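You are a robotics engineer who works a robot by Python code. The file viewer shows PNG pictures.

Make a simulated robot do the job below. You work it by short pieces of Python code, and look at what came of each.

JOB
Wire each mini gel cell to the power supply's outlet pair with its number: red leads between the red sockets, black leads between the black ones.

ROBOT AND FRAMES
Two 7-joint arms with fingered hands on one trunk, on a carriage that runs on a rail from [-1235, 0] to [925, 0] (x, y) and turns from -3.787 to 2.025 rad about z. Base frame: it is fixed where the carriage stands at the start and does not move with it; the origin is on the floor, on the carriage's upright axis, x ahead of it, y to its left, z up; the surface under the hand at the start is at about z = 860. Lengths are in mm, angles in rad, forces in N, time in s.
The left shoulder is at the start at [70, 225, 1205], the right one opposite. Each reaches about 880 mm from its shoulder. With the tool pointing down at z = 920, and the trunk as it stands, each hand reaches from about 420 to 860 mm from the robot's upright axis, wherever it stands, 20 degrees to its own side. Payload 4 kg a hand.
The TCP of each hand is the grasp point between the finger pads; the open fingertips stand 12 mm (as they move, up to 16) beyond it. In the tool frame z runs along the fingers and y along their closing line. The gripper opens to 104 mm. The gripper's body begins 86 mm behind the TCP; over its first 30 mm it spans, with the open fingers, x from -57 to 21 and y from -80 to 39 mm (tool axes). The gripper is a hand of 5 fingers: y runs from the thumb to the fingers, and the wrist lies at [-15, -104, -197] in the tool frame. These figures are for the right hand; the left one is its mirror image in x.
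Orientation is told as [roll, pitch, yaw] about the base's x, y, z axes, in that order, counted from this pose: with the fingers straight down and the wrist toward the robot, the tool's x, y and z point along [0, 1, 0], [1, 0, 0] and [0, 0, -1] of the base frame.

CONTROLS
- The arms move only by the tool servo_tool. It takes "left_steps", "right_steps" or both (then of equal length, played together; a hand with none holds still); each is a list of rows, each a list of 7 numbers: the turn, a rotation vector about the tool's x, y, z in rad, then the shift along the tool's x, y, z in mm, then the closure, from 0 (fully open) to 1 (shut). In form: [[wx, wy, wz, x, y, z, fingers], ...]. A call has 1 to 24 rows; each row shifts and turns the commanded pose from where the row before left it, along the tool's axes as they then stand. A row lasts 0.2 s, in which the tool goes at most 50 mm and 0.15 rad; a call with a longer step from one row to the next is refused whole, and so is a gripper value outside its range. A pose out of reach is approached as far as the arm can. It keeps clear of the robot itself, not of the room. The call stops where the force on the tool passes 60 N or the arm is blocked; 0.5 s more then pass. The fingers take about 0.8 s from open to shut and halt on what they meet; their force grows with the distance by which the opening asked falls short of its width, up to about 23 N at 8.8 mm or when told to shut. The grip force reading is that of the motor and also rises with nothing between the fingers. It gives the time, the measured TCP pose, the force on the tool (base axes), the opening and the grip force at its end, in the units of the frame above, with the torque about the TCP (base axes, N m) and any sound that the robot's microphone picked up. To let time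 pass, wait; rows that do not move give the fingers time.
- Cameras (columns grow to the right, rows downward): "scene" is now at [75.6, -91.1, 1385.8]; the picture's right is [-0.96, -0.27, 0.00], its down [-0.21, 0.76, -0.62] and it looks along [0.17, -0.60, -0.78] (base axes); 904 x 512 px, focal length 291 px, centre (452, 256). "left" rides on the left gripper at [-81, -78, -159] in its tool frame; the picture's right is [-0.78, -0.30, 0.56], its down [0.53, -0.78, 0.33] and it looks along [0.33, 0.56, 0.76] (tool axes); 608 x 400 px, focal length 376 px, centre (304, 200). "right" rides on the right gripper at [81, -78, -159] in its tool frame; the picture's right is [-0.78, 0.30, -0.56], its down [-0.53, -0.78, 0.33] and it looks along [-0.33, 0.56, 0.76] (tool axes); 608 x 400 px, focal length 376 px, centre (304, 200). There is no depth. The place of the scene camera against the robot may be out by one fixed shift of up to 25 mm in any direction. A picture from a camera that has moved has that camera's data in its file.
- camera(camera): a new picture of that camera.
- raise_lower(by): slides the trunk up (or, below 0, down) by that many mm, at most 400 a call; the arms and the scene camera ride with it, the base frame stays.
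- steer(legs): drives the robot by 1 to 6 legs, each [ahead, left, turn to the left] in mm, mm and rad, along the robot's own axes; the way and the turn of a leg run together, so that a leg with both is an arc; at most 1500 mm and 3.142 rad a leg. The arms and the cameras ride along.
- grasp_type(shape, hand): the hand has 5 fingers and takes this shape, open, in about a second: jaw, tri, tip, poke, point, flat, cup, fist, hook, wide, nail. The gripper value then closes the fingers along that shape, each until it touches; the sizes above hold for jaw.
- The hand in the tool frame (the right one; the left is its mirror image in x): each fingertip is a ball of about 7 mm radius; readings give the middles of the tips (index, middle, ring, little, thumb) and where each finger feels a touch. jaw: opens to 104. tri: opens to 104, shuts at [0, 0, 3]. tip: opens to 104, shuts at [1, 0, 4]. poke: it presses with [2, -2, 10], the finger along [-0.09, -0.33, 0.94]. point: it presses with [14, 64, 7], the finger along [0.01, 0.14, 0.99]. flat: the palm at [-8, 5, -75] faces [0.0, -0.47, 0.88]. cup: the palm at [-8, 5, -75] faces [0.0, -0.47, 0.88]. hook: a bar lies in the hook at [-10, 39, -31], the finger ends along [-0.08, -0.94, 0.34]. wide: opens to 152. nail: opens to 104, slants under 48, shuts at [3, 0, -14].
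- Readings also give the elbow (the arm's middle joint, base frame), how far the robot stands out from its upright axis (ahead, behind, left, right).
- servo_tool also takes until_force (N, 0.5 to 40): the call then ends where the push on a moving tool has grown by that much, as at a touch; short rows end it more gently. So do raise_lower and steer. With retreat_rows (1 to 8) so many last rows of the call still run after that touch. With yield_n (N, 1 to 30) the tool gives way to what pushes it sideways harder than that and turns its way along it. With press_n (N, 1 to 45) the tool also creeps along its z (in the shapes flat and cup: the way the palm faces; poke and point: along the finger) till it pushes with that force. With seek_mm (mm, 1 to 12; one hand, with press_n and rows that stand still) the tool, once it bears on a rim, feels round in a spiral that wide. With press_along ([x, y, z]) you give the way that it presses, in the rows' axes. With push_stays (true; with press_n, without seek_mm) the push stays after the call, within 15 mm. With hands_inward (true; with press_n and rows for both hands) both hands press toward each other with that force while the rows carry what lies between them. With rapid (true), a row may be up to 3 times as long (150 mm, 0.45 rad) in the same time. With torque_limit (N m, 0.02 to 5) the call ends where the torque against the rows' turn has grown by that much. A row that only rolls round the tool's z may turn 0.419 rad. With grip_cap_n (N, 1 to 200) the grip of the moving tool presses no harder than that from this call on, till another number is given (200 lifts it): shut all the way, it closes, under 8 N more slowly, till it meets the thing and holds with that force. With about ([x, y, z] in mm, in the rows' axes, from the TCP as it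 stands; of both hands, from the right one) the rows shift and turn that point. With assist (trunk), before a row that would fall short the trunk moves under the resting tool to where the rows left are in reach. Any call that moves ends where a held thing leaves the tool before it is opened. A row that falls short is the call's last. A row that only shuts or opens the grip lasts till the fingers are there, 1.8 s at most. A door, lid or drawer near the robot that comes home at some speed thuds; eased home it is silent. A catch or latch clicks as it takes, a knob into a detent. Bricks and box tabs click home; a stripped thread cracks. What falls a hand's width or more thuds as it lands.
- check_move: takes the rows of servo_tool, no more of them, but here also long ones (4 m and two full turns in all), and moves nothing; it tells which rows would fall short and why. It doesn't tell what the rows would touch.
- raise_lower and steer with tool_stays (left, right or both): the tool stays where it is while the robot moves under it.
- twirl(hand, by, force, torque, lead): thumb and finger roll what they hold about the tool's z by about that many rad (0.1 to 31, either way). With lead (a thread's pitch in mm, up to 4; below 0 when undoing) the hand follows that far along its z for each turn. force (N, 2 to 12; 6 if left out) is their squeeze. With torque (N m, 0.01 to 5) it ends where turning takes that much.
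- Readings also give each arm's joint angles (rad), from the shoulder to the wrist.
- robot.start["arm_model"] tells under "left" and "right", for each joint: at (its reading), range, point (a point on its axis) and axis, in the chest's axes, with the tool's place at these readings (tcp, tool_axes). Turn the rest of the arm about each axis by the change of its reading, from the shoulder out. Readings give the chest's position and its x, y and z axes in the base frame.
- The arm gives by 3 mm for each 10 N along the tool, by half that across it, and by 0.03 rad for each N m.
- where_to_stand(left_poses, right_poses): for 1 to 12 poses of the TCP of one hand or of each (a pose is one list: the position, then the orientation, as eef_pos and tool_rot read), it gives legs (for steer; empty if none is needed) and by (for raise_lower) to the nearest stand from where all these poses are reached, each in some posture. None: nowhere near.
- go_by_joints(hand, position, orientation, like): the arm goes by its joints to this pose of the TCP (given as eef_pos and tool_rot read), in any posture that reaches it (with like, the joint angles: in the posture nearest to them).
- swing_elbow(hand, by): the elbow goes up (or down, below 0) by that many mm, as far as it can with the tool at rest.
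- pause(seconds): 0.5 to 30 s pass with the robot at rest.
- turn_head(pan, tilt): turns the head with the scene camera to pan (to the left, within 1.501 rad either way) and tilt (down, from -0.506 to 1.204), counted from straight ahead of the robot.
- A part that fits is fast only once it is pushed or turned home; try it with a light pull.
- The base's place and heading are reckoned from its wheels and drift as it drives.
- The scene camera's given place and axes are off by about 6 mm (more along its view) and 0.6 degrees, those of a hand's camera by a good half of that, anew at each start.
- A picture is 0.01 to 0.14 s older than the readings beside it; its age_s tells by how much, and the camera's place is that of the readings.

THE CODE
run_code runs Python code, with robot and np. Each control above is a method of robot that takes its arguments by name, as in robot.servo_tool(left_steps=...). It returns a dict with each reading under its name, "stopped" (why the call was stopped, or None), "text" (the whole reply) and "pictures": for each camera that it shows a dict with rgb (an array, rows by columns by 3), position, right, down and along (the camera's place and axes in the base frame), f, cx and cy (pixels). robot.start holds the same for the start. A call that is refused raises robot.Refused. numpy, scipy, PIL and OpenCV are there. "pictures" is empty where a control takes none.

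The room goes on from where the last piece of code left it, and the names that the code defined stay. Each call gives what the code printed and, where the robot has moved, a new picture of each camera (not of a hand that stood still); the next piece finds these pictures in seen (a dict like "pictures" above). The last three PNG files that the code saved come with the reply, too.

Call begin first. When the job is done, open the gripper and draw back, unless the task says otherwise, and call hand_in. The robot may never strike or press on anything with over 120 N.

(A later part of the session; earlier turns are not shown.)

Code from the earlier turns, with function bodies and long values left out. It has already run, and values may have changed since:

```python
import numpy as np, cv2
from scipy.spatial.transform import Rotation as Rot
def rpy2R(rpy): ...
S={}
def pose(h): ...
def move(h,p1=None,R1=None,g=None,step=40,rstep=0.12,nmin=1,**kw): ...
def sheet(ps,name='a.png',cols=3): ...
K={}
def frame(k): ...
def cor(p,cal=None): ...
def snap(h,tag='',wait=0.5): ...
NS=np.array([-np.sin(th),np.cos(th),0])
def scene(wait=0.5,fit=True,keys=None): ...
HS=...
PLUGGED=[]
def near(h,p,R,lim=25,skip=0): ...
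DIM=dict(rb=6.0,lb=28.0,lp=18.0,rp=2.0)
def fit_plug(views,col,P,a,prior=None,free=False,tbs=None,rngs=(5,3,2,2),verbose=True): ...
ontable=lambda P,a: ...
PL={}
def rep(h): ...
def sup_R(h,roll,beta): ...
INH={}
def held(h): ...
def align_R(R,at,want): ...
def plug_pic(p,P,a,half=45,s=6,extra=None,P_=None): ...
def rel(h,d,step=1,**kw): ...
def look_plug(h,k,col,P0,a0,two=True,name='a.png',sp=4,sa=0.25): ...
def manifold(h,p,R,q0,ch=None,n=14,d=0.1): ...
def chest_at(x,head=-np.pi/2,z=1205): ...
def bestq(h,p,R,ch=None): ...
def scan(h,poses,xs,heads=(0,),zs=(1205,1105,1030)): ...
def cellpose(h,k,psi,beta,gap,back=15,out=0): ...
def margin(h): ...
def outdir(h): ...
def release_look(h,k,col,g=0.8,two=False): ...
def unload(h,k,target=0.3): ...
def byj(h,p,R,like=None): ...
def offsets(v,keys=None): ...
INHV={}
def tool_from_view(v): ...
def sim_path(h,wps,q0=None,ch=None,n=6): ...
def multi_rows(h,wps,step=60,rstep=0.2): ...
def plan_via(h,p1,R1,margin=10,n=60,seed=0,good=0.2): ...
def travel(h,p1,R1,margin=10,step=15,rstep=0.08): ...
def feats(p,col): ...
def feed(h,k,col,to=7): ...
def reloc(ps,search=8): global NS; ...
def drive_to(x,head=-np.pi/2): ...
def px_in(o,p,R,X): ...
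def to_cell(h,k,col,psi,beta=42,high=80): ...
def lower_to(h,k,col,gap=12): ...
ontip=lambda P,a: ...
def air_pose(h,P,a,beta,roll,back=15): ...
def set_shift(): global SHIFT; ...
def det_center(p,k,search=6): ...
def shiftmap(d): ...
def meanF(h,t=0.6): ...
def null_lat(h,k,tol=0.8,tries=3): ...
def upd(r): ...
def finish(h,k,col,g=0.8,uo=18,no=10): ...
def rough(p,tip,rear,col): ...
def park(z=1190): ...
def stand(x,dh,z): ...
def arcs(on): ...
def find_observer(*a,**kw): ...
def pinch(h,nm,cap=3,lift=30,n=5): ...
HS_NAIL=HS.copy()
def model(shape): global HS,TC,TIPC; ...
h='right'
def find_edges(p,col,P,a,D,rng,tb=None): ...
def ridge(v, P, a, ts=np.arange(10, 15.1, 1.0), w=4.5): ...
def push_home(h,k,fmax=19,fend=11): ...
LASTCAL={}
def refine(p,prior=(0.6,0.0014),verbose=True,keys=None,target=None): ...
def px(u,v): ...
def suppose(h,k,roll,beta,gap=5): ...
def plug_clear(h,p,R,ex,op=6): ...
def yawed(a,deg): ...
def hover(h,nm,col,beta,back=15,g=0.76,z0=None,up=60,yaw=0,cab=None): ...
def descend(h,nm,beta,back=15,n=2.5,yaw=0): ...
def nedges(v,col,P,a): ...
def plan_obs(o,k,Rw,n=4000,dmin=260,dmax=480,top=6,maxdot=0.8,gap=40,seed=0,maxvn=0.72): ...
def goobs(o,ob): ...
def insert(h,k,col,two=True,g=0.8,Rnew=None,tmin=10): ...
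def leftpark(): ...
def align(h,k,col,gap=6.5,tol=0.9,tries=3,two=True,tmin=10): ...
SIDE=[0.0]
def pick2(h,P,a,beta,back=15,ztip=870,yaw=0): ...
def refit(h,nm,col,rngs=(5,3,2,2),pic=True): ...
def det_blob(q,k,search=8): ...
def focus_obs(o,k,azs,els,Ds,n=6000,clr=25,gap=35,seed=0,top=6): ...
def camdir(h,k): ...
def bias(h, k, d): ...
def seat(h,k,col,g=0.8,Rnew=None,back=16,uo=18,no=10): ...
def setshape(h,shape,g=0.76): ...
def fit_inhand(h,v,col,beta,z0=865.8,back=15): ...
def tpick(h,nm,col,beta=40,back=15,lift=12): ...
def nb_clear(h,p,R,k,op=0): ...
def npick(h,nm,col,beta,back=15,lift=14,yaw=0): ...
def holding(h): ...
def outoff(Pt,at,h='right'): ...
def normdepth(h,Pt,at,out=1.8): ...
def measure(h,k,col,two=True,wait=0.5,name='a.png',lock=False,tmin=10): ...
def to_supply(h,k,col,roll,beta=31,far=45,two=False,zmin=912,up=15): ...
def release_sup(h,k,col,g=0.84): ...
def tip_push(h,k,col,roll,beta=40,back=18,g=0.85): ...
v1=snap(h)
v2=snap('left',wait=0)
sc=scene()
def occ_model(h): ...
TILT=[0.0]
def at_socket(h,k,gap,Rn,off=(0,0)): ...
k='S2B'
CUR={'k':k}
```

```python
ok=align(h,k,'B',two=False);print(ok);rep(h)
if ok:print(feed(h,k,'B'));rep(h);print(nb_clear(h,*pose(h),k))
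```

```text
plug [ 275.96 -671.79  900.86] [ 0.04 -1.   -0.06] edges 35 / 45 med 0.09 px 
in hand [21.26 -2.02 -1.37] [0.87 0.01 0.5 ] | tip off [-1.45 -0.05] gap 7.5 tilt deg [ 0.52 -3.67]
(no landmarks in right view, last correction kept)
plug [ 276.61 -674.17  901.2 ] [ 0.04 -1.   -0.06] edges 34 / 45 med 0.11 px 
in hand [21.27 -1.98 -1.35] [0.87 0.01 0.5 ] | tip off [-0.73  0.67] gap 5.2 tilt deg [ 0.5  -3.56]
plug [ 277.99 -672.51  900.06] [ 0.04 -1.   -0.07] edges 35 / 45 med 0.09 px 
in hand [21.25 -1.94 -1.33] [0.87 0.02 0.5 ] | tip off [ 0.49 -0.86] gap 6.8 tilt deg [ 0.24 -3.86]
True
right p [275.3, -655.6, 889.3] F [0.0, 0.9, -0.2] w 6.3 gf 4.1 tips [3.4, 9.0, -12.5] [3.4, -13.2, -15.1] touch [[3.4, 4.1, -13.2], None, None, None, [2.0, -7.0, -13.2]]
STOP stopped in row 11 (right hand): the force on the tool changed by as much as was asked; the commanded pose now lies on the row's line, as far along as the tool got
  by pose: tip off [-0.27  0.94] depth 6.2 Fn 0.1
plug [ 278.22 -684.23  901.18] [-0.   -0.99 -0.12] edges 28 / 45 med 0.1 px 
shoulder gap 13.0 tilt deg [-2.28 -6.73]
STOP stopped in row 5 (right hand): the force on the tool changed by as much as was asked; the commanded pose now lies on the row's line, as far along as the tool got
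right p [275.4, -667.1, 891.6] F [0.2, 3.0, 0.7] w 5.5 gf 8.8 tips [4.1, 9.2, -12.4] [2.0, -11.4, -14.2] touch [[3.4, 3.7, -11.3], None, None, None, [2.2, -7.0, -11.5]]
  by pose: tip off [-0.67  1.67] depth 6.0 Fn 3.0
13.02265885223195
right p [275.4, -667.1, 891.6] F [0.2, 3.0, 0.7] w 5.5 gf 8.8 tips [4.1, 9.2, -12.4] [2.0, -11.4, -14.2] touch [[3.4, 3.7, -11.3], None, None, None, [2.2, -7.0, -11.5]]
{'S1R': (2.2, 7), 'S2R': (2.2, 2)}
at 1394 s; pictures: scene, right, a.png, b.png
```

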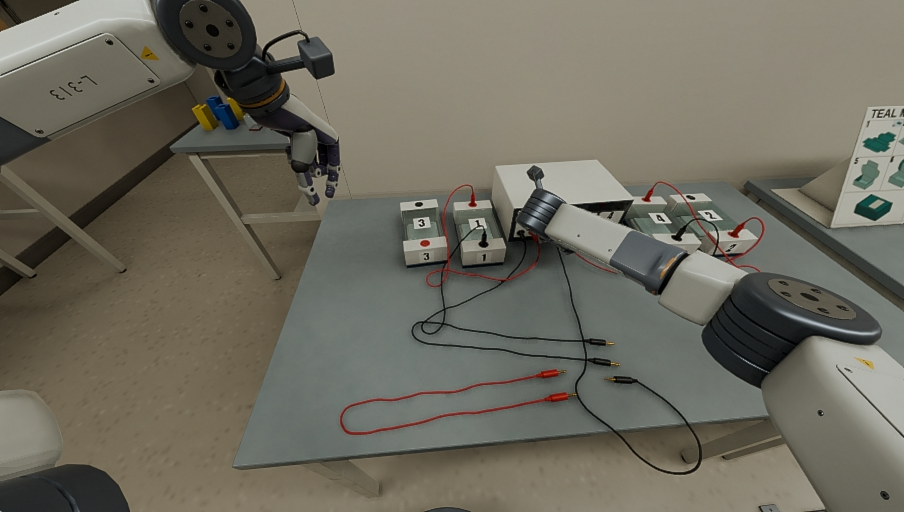

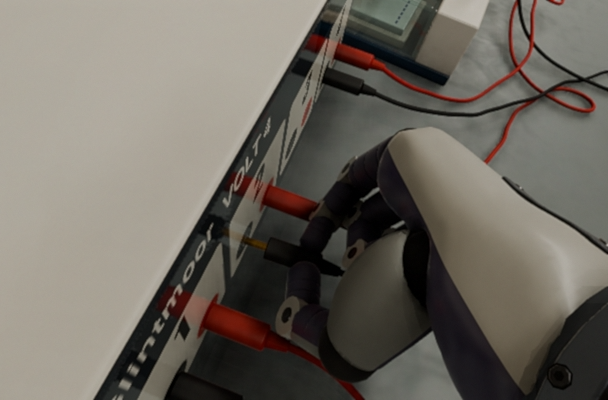

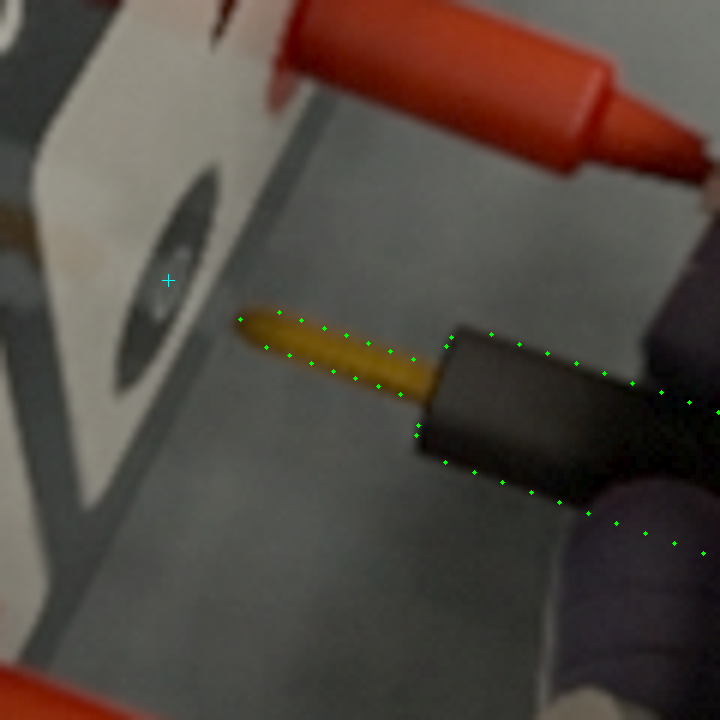

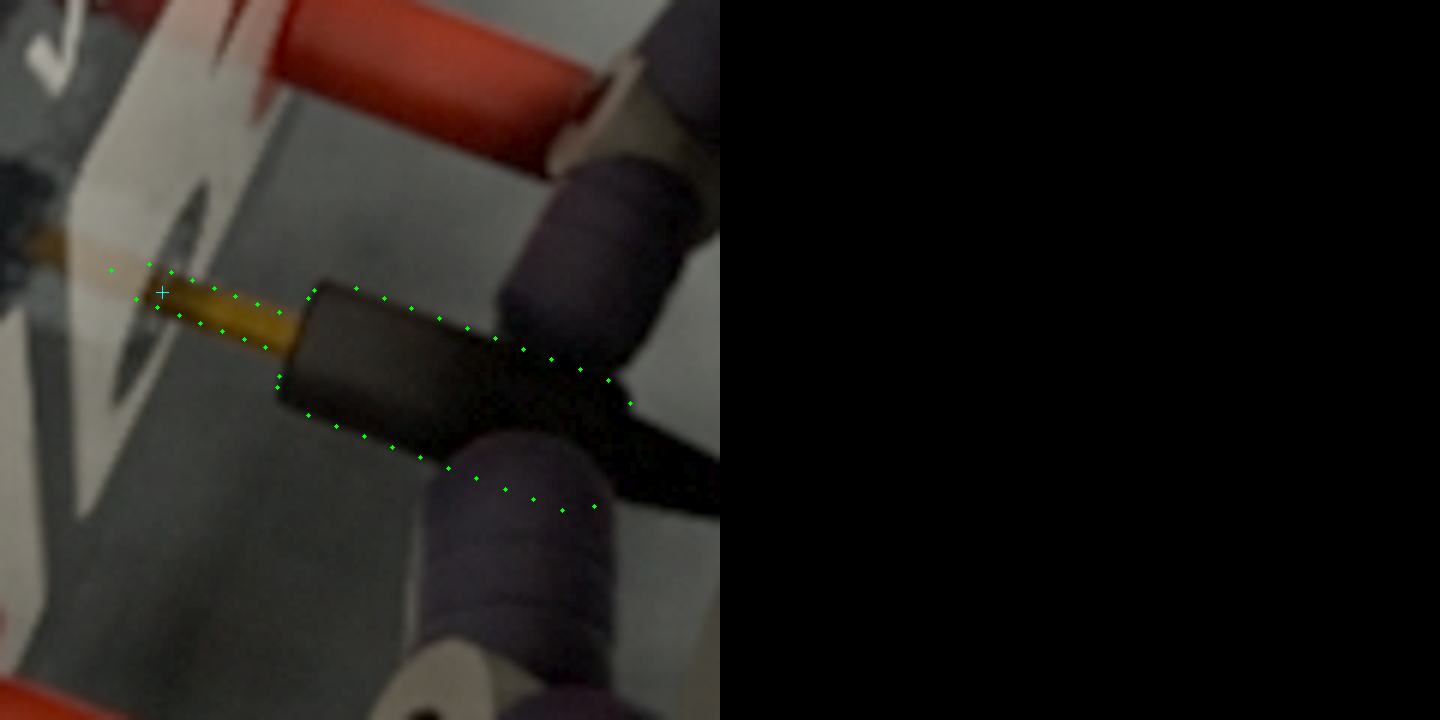

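```python
def gapview(h,k,col,name='b.png'):
    P,a=look_plug(h,k,col,*held(h),two=False,name=name,sp=3,sa=0.04);return (P-K[k])@frame(k)[2]
rel(h,[0,0,-1.2],step=0.6);rep(h)
rel(h,-NS*3,step=0.7,until_force=2.5);print(meanF(h));rep(h)
print(gapview(h,k,'B'))
```

```text
right p [275.4, -667.1, 891.6] F [0.6, 3.6, 1.6] w 5.5 gf 9.3 tips [4.1, 9.2, -12.4] [2.0, -11.4, -14.2] touch [[2.4, 4.2, -10.7], None, None, None, [2.2, -6.5, -12.4]]
STOP stopped in row 3 (right hand): the force on the tool changed by as much as was asked; the commanded pose now lies on the row's line, as far along as the tool got
[0.35 2.99 1.64]
right p [275.4, -667.1, 891.6] F [0.4, 3.3, 1.1] w 5.5 gf 8.9 tips [4.1, 9.2, -12.4] [2.0, -11.4, -14.2] touch [[1.9, 3.7, -10.5], None, None, None, [2.0, -6.5, -12.1]]
plug [ 277.75 -684.72  901.2 ] [ 0.01 -0.99 -0.12] edges 29 / 45 med 0.08 px 
shoulder gap 12.6 tilt deg [-1.57 -6.99]
12.55952448445193
at 1400 s; pictures: scene, b.png
```

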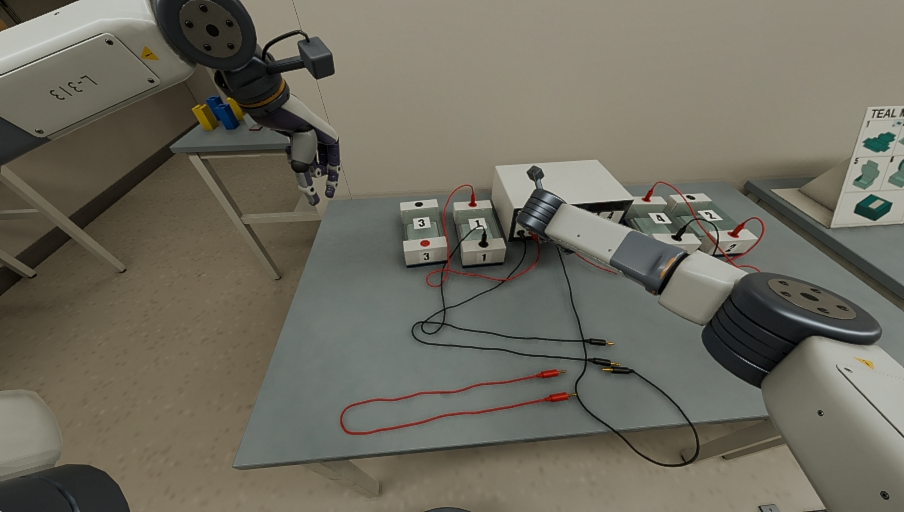

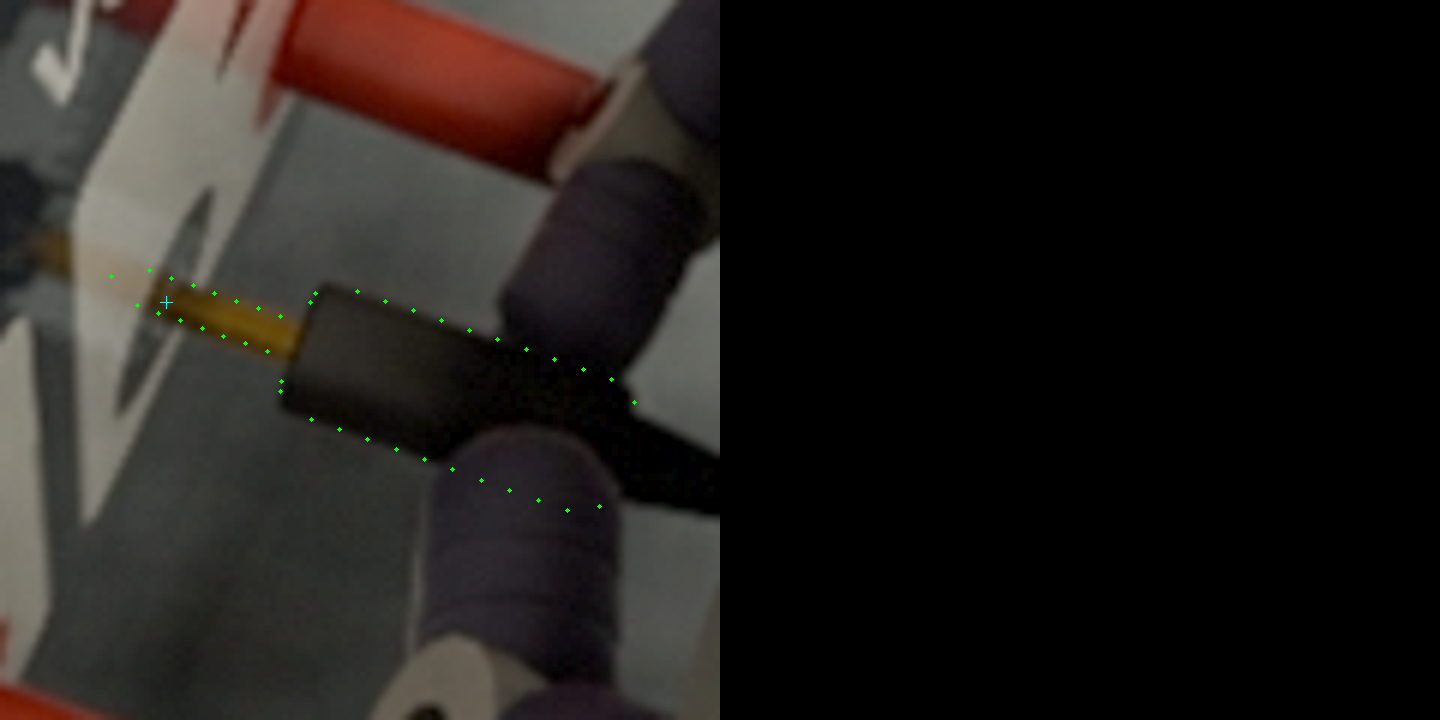

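```python
def deepen(h,k,mm=3.5,fmax=6.0):
    e1,e2,n=frame(k);F=null_lat(h,k);done=0;f0=F@n
    for i in range(5):
        r=rel(h,-n*1.2,step=0.6);F=meanF(h,0.5);L=F-n*(F@n);done+=1.2
        adv=done-(F@n-f0)*0.45;print('  pushed',round(done,1),'F',round(F@n,1),'lat',np.array([F@e1,F@e2]),'adv',round(adv,1),S.get(h+'_touch'))
        if adv>mm or F@n>fmax or not holding(h):break
        if np.linalg.norm(L)>0.9:
            d=L*0.35;d*=min(1,1.0/np.linalg.norm(d));rel(h,d)
deepen(h,k);print(gapview(h,k,'B'))
```

```text
pushed 1.2 F 5.4 lat [ 0.38 -0.14] adv 0.1 [[2.7, 4.0, -11.7], None, None, None, [2.0, -7.3, -12.0]]
  pushed 2.4 F 7.2 lat [0.15 1.44] adv 0.5 [[3.4, 3.6, -10.9], None, None, None, [2.0, -6.6, -11.9]]
plug [ 277.6  -684.85  901.26] [ 0.02 -0.99 -0.13] edges 27 / 45 med 0.09 px 
shoulder gap 12.4 tilt deg [-0.81 -7.43]
12.428036903365955
at 1406 s; pictures: scene, b.png
```

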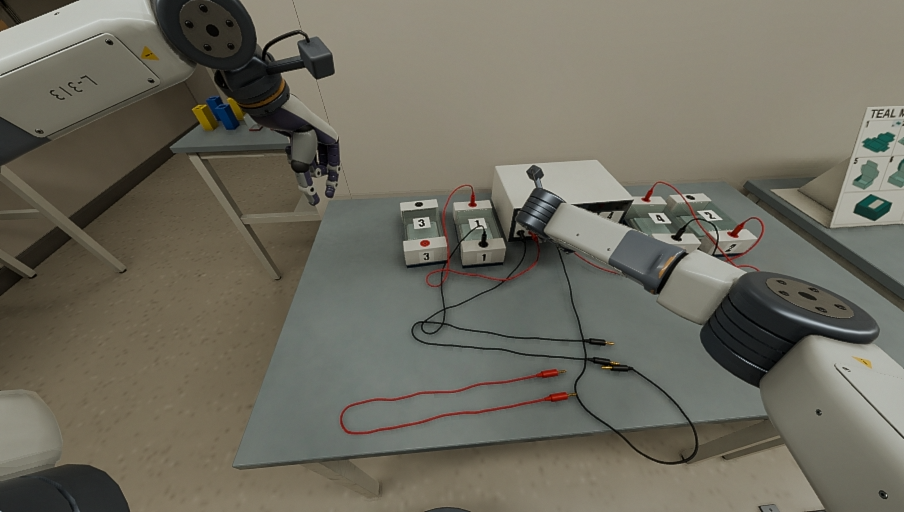

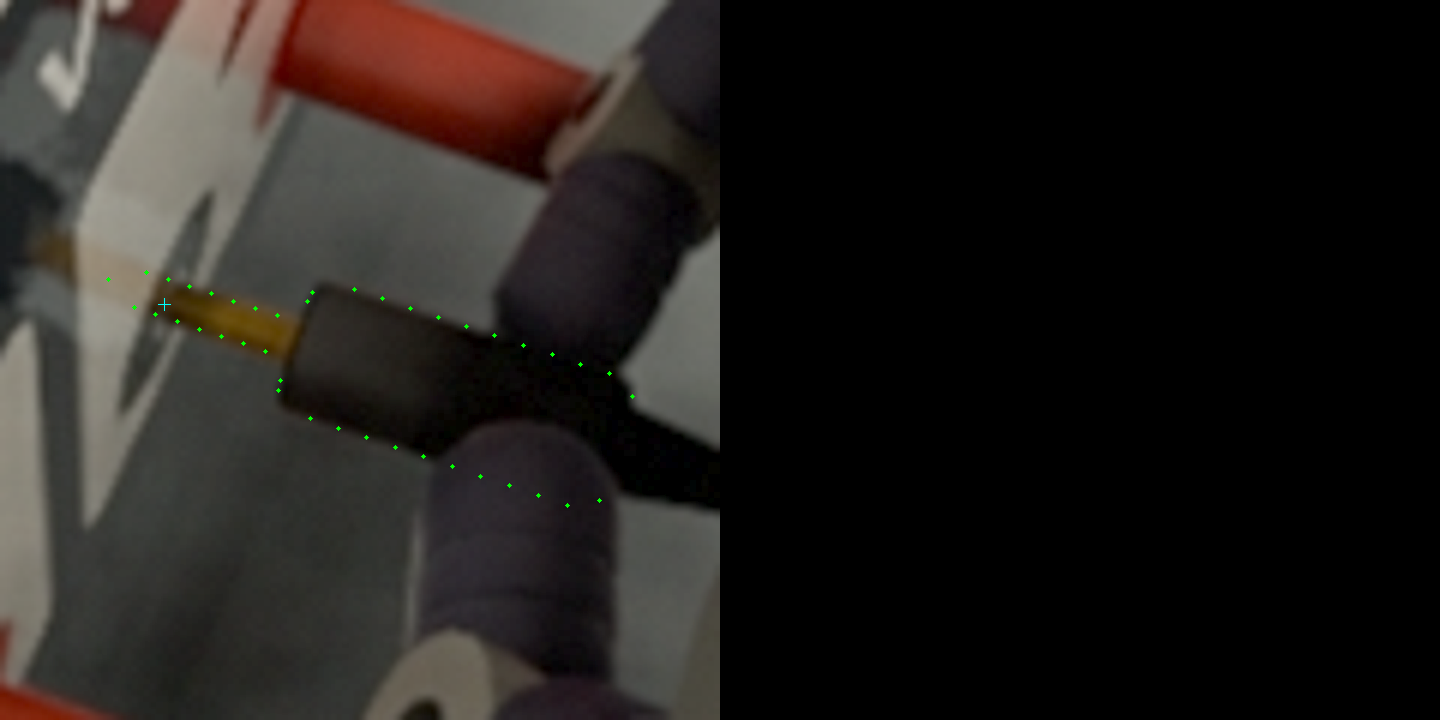

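```python
rel(h,NS*1.8,step=0.6);print(meanF(h))
p,R=pose(h);e1=frame(k)[0]
a=held(h)[1];Q=Rot.from_rotvec(e1*np.radians(3.5)).as_matrix()
if (Q@a)[2]<a[2]:Q=Q.T
move(h,K[k]+Q@(p-K[k]),Q@R,step=0.6,rstep=0.012);print(meanF(h));rep(h)
deepen(h,k,mm=3,fmax=5);print(gapview(h,k,'B'),nb_clear(h,*pose(h),k))
```

```text
[0.75 3.32 1.14]
[-0.07  3.43  2.17]
right p [274.5, -669.0, 890.3] F [-0.1, 3.5, 2.1] w 5.5 gf 9.2 tips [4.1, 9.2, -12.4] [2.0, -11.4, -14.2] touch [[5.4, 4.1, -9.6], None, None, None, [1.3, -7.3, -13.3]]
  pushed 1.2 F 5.1 lat [-0.7   0.24] adv 0.2 [[4.9, 4.4, -10.1], None, None, None, [1.5, -7.2, -13.2]]
plug [ 278.11 -684.69  901.1 ] [ 0.01 -0.99 -0.11] edges 25 / 45 med 0.05 px 
shoulder gap 12.6 tilt deg [-1.51 -6.49]
12.569005557538592 {'S1R': (1.8, 7), 'S2R': (0.7, 2)}
at 1414 s; pictures: scene, right, b.png
```

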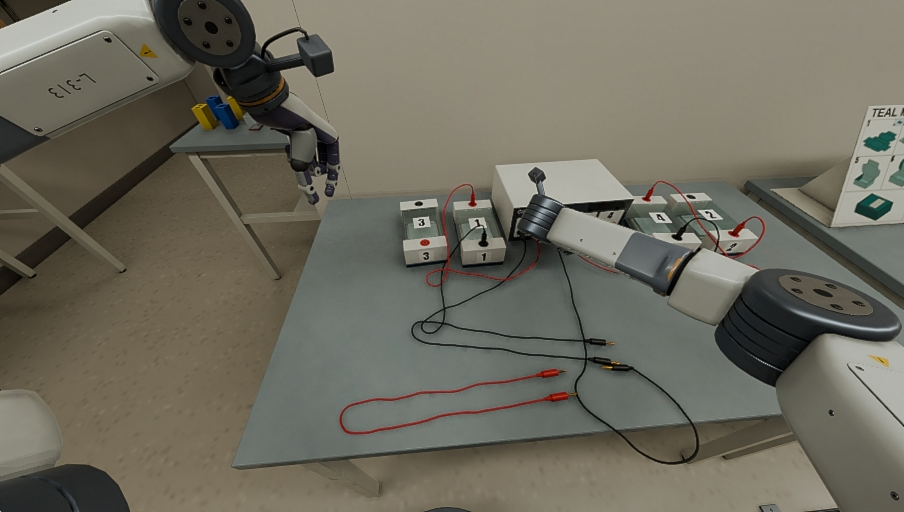

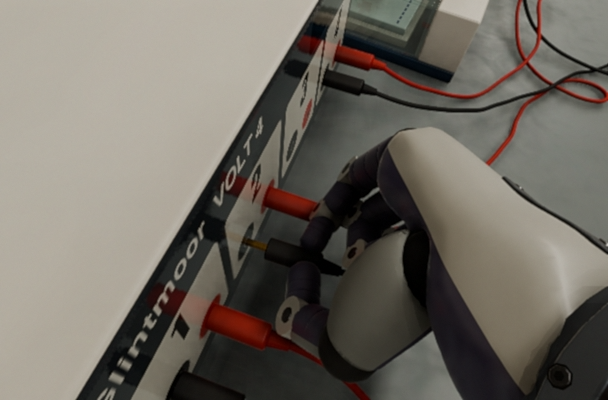

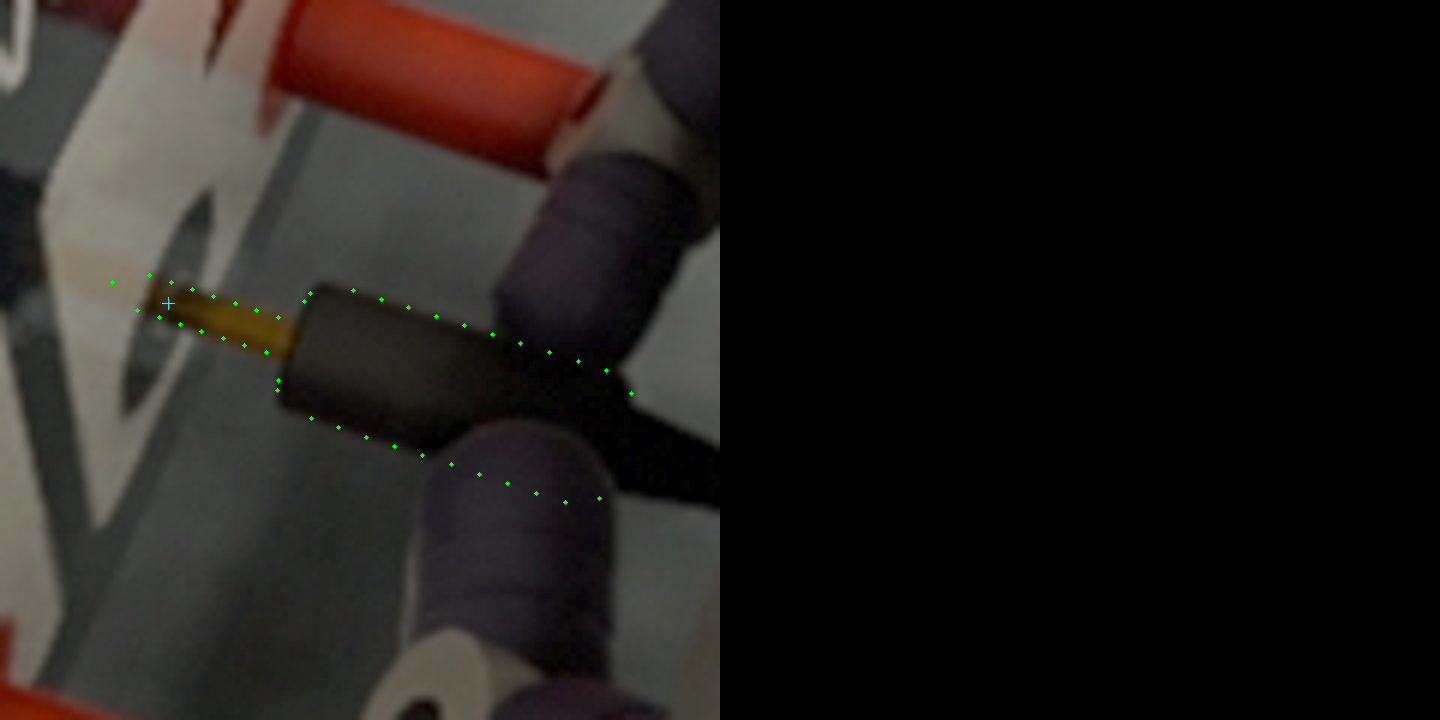

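```python
def FT(h,t=1.0):
    upd(robot.pause(seconds=t));return np.array(S[h+'_mean force']),np.array(S[h+'_ft_torque'])
e1,e2,n=frame(k)
F,T=FT(h);print(F,T,'mouth-TCP',K[k]-pose(h)[0],'pred torque',np.cross((K[k]-pose(h)[0])/1000,F))
for d in (e2*1.2,e2*1.0,-e2*1.0+e1*1.0,-e1*2.0,e1*1.0):
    rel(h,d,step=0.6);F,T=FT(h,0.6);print(d.round(1),F,T,S[h+'_touch'])
    if F@n<3:break
print(gapview(h,k,'B'))
```

```text
[-1.15  4.89  0.44] [-0.02  0.02 -0.11] mouth-TCP [  3.07 -28.76   8.79] pred torque [-0.06 -0.01 -0.02]
[0.  0.  1.2] [-0.25  4.77  0.02] [-0.03  0.02 -0.09] [[4.2, 4.1, -10.4], None, None, None, [2.1, -6.9, -12.4]]
[0. 0. 1.] [-0.66  5.04 -0.38] [-0.03  0.03 -0.08] [[5.1, 4.5, -9.6], None, None, None, [1.9, -6.8, -13.0]]
[ 1.  0. -1.] [-0.97  5.41  0.81] [-0.06  0.05 -0.08] [[4.5, 5.3, -9.8], None, None, None, [1.8, -7.2, -12.5]]
[-2.  -0.1  0. ] [-0.09  3.09  0.67] [-0.03  0.06 -0.09] [[4.9, 4.1, -9.9], None, None, None, [2.3, -6.6, -12.2]]
[ 1.  0. -0.] [-0.12  3.09  0.83] [-0.02  0.02 -0.07] [[5.4, 4.2, -10.8], None, None, None, [2.1, -6.7, -12.4]]
plug [ 277.99 -684.81  901.21] [ 0.01 -0.99 -0.12] edges 28 / 45 med 0.09 px 
shoulder gap 12.5 tilt deg [-1.32 -6.93]
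12.456849719607336
at 1422 s; pictures: scene, b.png
```

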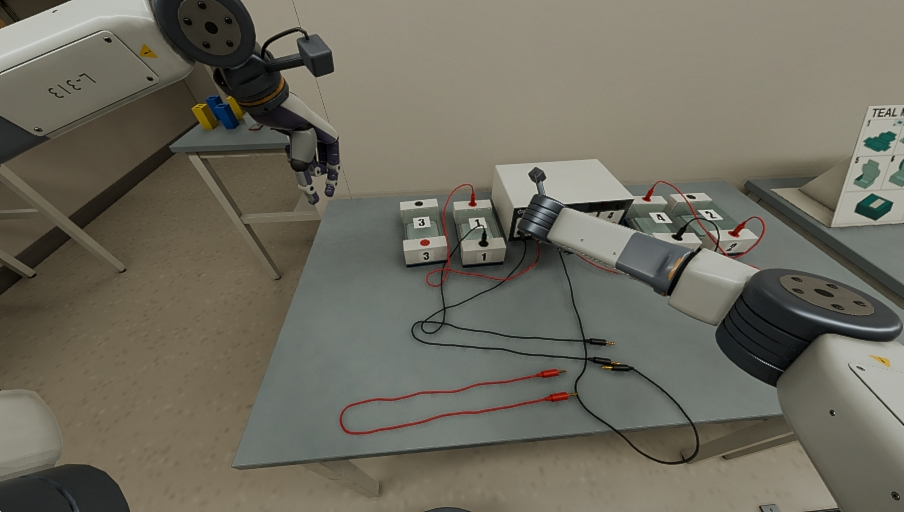

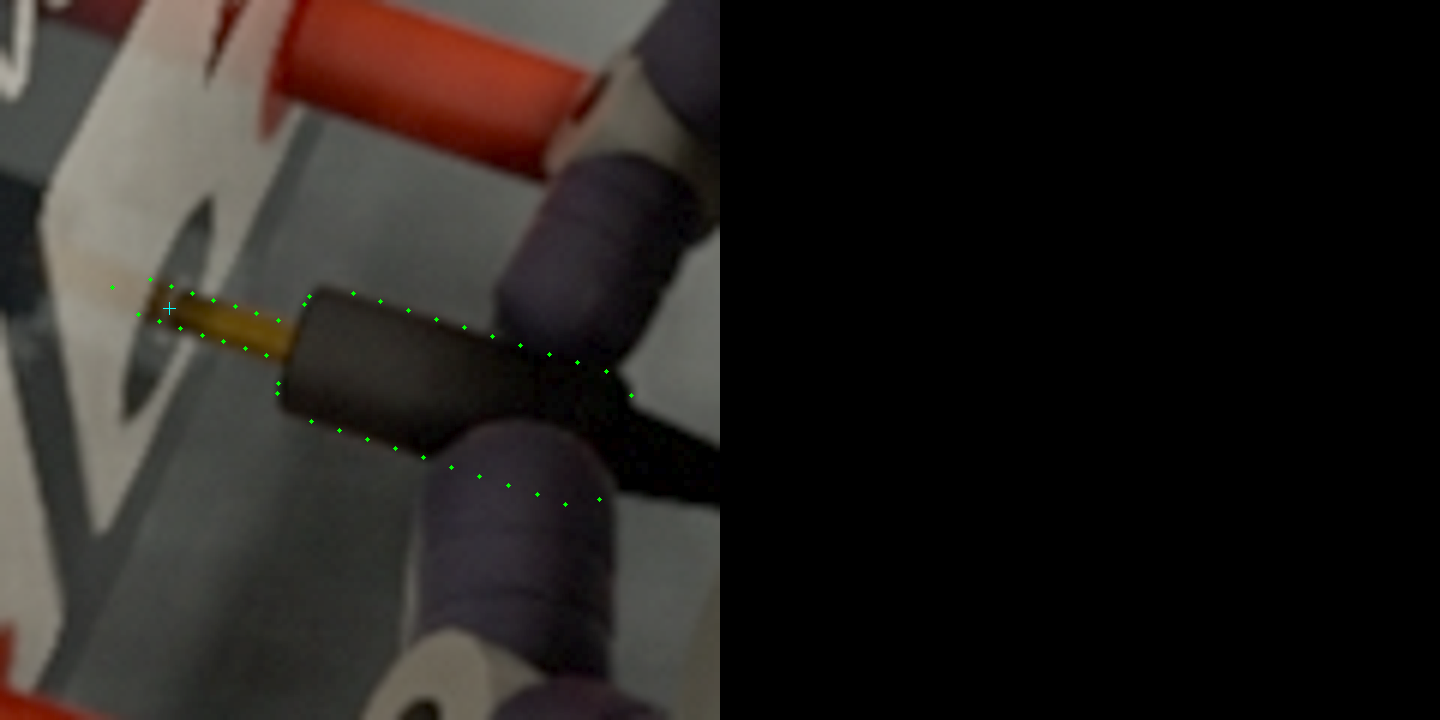

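```python
rel(h,NS*1.0,step=0.5)
p,R=pose(h);Q=Rot.from_rotvec(NS*np.radians(7)).as_matrix()
if (Q@R[:,1])[2]<R[2,1]:Q=Q.T
print(nb_clear(h,K[k]+Q@(p-K[k]),Q@R,k))
move(h,K[k]+Q@(p-K[k]),Q@R,step=0.6,rstep=0.02);print(FT(h));rep(h)
deepen(h,k,mm=3,fmax=5);print(FT(h,0.5));print(gapview(h,k,'B'),nb_clear(h,*pose(h),k))
```

```text
{'S1R': (-0.9, 7), 'S2R': (4.5, 2)}
(array([-0.54,  2.08, -0.09]), array([-0.04,  0.01,  0.  ]))
right p [274.9, -669.4, 892.3] F [0.2, 1.9, -0.9] w 5.2 gf 3.6 tips [2.6, 9.1, -13.2] [2.3, -11.9, -14.9] touch [[3.8, 4.3, -10.7], None, None, None, [0.7, -7.0, -12.9]]
  pushed 1.2 F 2.3 lat [-0.57 -0.15] adv 0.9 [[4.3, 3.7, -10.2], None, None, None, [2.3, -7.0, -12.5]]
  pushed 2.4 F 3.0 lat [-0.84 -0.27] adv 1.8 [[4.0, 4.3, -8.7], None, None, None, [1.4, -7.0, -12.5]]
  pushed 3.6 F 4.6 lat [-1.16  0.49] adv 2.3 [[3.7, 3.3, -9.3], None, None, None, [1.4, -8.2, -11.8]]
  pushed 4.8 F 6.4 lat [-0.73 -0.23] adv 2.7 [[3.6, 3.1, -8.8], None, None, None, [0.9, -6.5, -12.0]]
(array([-1.13,  6.18, -0.31]), array([-0.06,  0.04, -0.07]))
plug [ 277.62 -692.8   900.49] [-0.   -1.   -0.08] edges 17 / 45 med 0.16 px 
shoulder gap 4.5 tilt deg [-2.12 -4.65]
4.479932592460091 {'S1R': (-1.6, 7), 'S2R': (2.4, 2)}
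at 1433 s; pictures: scene, right, b.png
```

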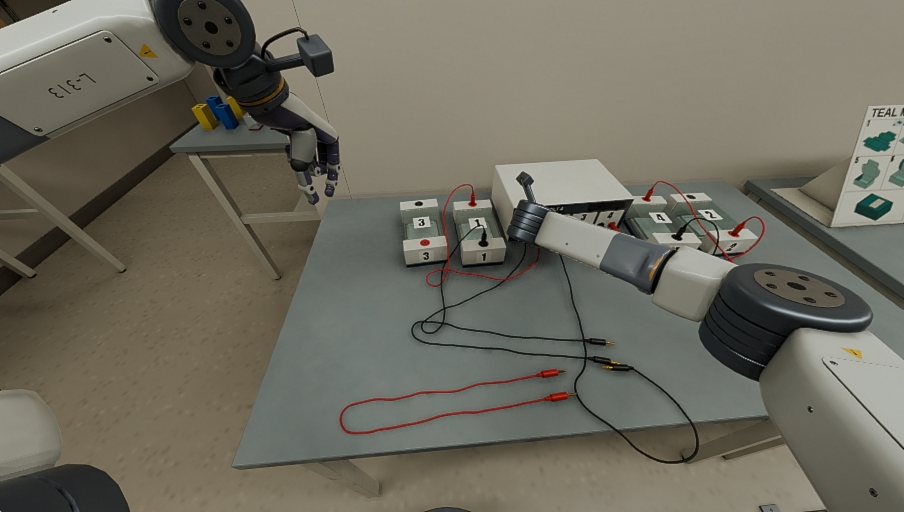

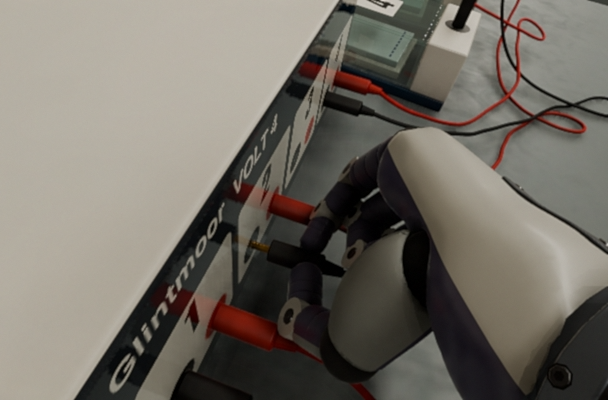

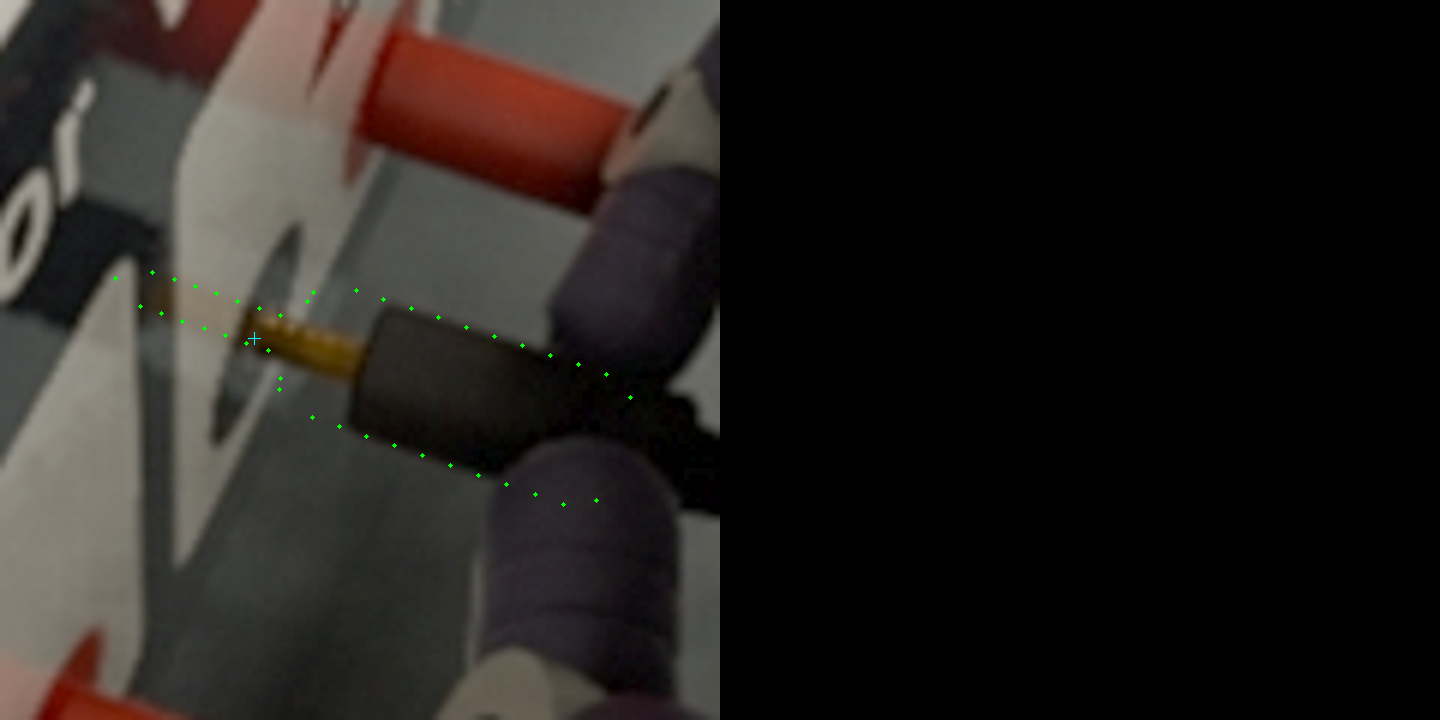

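```python
rel(h,NS*2.0,step=0.7);print(meanF(h),(held(h)[0]-K[k])@NS)
print(release_sup(h,k,'B',g=0.86))
```

```text
[-0.7   2.93  0.77] 8.095474313762216
right p [274.1, -672.6, 891.6] F [-0.9, 0.5, 0.1] w 15.4 gf 0.0 tips [3.6, 14.8, -14.6] [1.6, -15.2, -15.6] touch [[3.5, 27.1, -9.8], None, None, None, None]
right p [274.2, -667.7, 903.6] F [0.2, -0.2, -0.9] w 15.3 gf 0.0 tips [3.6, 14.0, -13.2] [1.6, -15.2, -15.6] touch None
plug [ 278.05 -691.65  900.66] [-0.08 -0.98 -0.2 ] edges 27 / 45 med 0.21 px 
shoulder gap 5.6 tilt deg [ -6.73 -11.66]
5.615516905939809
at 1440 s; pictures: scene, right, b.png
```

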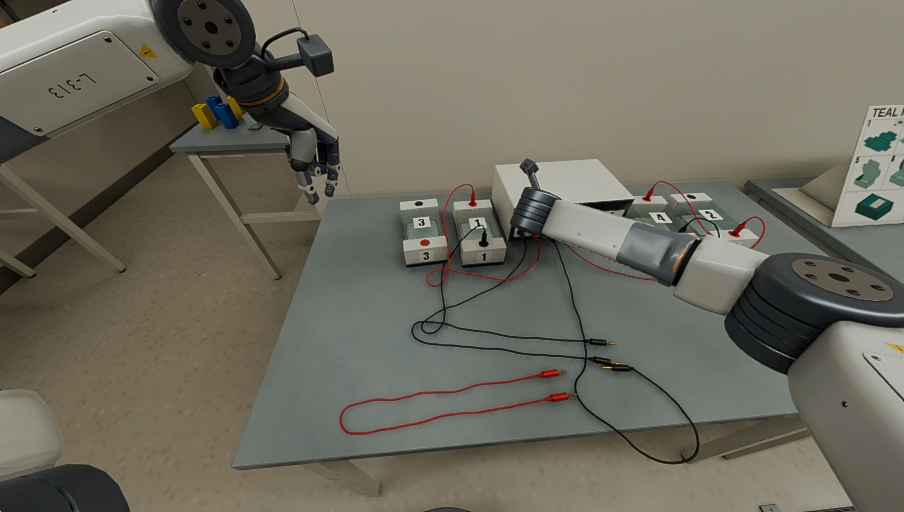

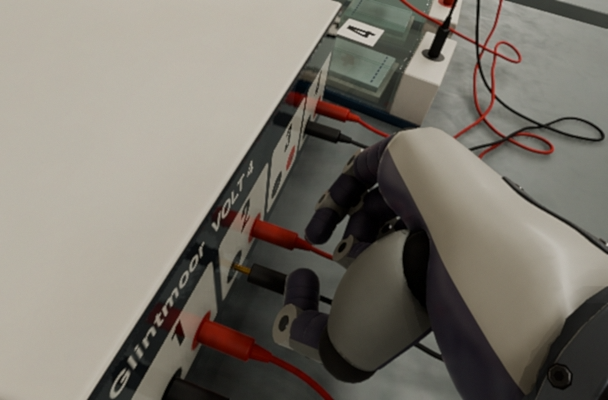

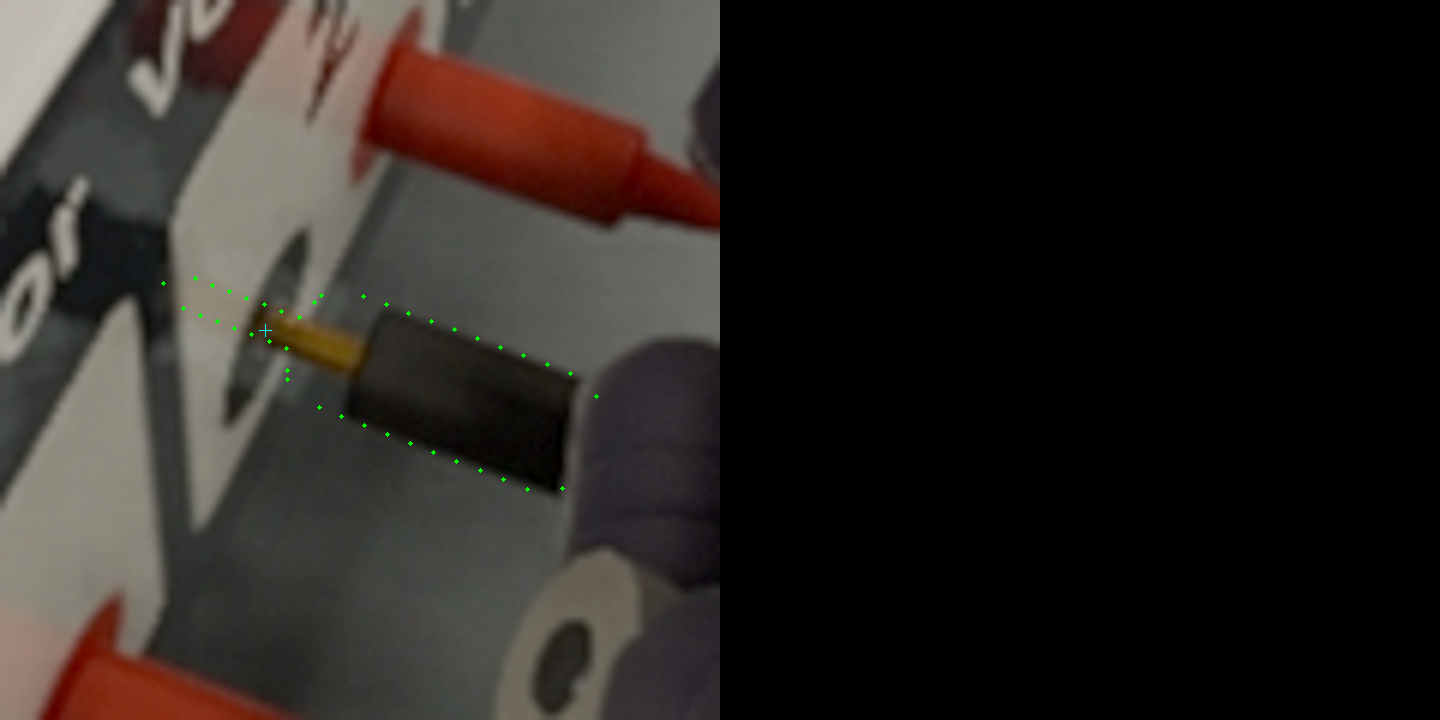

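```python
def look_plug(h,k,col,P0,a0,two=False,name='a.png',sp=4,sa=0.04):
    v=refine(snap(h),verbose=False);v['occ']=occ_model(h);e1,e2,n=frame(k);best=None;tb=np.r_[1.5,3,np.arange(4.5,26,2.5)]
    for dd in (0,2.5,5,-2.5):
        Pi=np.array(P0)+n*dd
        def prior(P,a):
            X=P+a*((K[k]-P)@n/(a@n))-K[k]
            return np.r_[X@e1/0.5,X@e2/0.5,(P-Pi)/sp,(a-a0)/min(sa,0.02)]
        P,a=fit_plug([v],col,Pi,np.array(a0),prior,tbs=[tb],rngs=(5,3,2,2),verbose=False)
        W=find_edges(v,col,P,a,DIM,1.5,tb)[2];sc=(W>0).sum()+2*(W[-6:]>0).sum()
        if best is None or sc>best[0]:best=(sc,P,a)
    sc,P,a=best
    print('shoulder gap',round((P-K[k])@n,1),'tilt deg',np.degrees(np.arcsin([a@e1,a@e2])),'score',sc)
    sheet([plug_pic(v,P,a,half=60,s=6,extra=[K[k]])],name,cols=1)
    return P,a
CUR['P']=look_plug(h,k,'B',K[k]+NS*10.5,-NS,name='c.png')
model('tip')
for roll in (-14,-10,-6,-2):
    c=suppose(h,k,roll,40,gap=2);print(roll,nb_clear(h,*c,k),nb_clear(h,*c,k,2),round(bestq(h,*c)[0],2))
model('nail')
```

```text
shoulder gap 10.4 tilt deg [-0.61  0.18] score 39
-14 {'S1R': (1.6, 7), 'S2R': (3.7, 0)} {'S1R': (-0.2, 7), 'S2R': (1.9, 0)} 0.3
-10 {'S1R': (2.9, 7), 'S2R': (2.5, 25)} {'S1R': (1.2, 7), 'S2R': (1.4, 0)} 0.32
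-6 {'S1R': (4.3, 7), 'S2R': (1.2, 25)} {'S1R': (2.7, 7), 'S2R': (-0.0, 25)} 0.34
-2 {'S1R': (5.9, 7), 'S2R': (-0.1, 25)} {'S1R': (4.4, 7), 'S2R': (-1.4, 25)} 0.36
at 1440 s; pictures: scene, c.png
```

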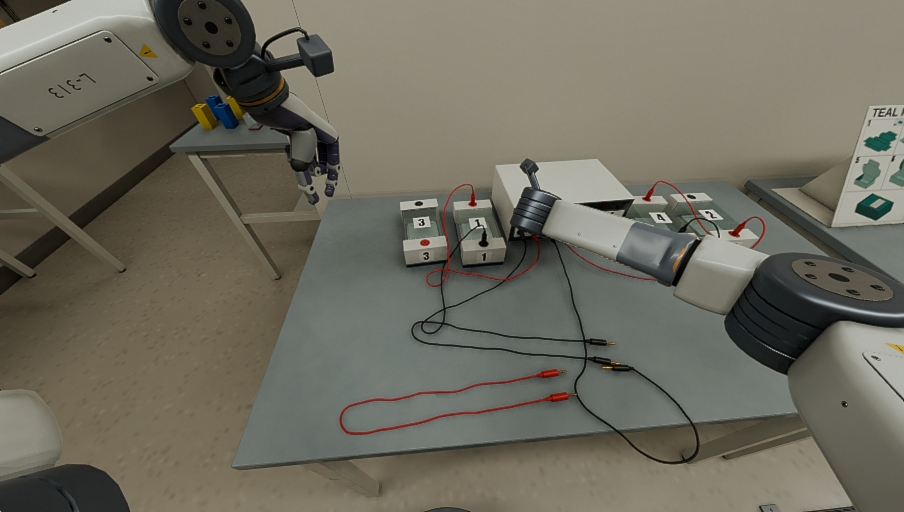

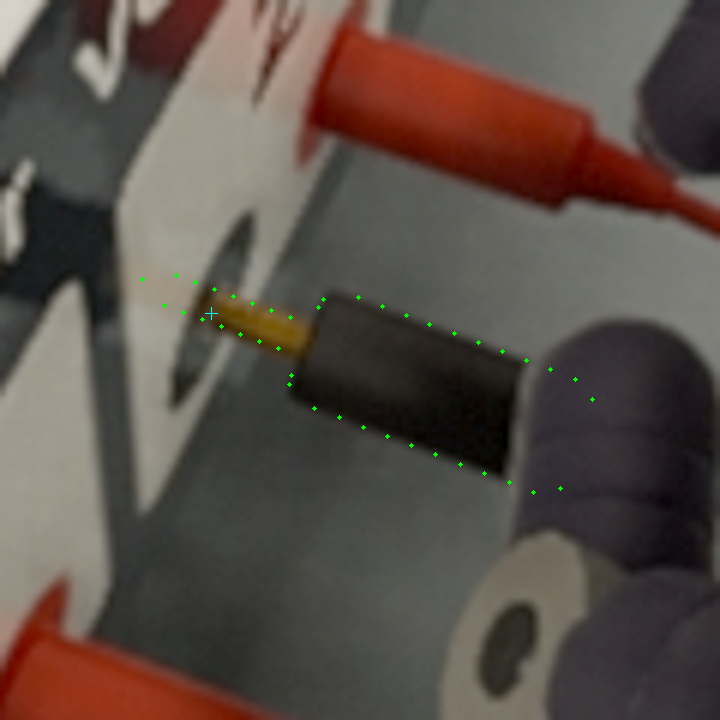

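```python
TILT[0]=0
print(tip_push(h,k,'B',-10,back=20),PLUGGED)
```

```text
right p [274.8, -611.6, 995.0] F [-0.8, 0.3, -0.7] w 13.7 gf 0.0 tips [0.4, 14.6, 3.1] [0.2, -15.8, 2.9] touch None
{'S1R': (5.3, 7), 'S2R': (1.7, 0)} {'S1R': (3.6, 7), 'S2R': (2.4, 25)} {'plugS1R': (5, 7), 'plugS2R': (2, 0)}
shoulder gap 8.2 tilt deg [-1.42  0.17] score 29
right p [277.4, -666.4, 902.7] F [0.3, 0.2, -0.7] w 15.4 gf 0.1 tips [1.5, 15.7, 4.4] [0.2, -15.8, 2.9] touch None
centre err [ 1.88 -0.95  0.59]
right p [275.6, -666.0, 901.9] F [-0.9, 0.0, 0.6] w 7.6 gf 7.4 tips [0.5, 9.2, 4.4] [0.0, -12.3, 2.4] touch [[0.6, 5.8, 3.8], None, None, None, [0.6, -7.2, 1.4]]
right p [275.6, -665.9, 901.9] F [-0.9, 0.0, -0.1] w 5.1 gf 23.2 tips [0.5, 9.2, 4.4] [0.0, -10.6, 2.0] touch [[0.8, 5.0, 3.9], None, None, None, [1.0, -5.9, 2.1]]
   gap 6.3 F 2.6 lat [-0.43 -0.24] gf 22.9 snap False
   gap 3.9 F 2.8 lat [-0.57  0.24] gf 23.7 snap False
   gap 2.7 F 5.4 lat [-1.33  0.18] gf 23.2 snap False
   gap 1.2 F 8.6 lat [-0.81  0.87] gf 23.0 snap False
   gap 1.3 F 9.5 lat [0.1  0.27] gf 22.8 snap False
   gap -0.4 F 10.7 lat [-0.5 -0.1] gf 22.9 snap False
SOUND heard: snap
    ['heard: snap']
   gap -3.4 F 8.3 lat [ 0.29 -0.29] gf 22.9 snap True
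   gap -2.2 F 9.4 lat [ 0.96 -0.09] gf 23.0 snap True
   gap -2.6 F 12.9 lat [0.85 0.78] gf 23.3 snap True
snapped True (np.float64(0.26), 5, np.float64(1.398))
unload [(11.6, 20.6), (8.1, 21.1), (4.7, 21.6), (1.6, 22.0), (1.3, 22.0)]
True ['S1B', 'C1B', 'S1R', 'C1R', 'C2R', 'S2R', 'C4B', 'S4B', 'C4R', 'S4R', 'S2B']
at 1480 s; pictures: scene, right, b.png, f.png
```

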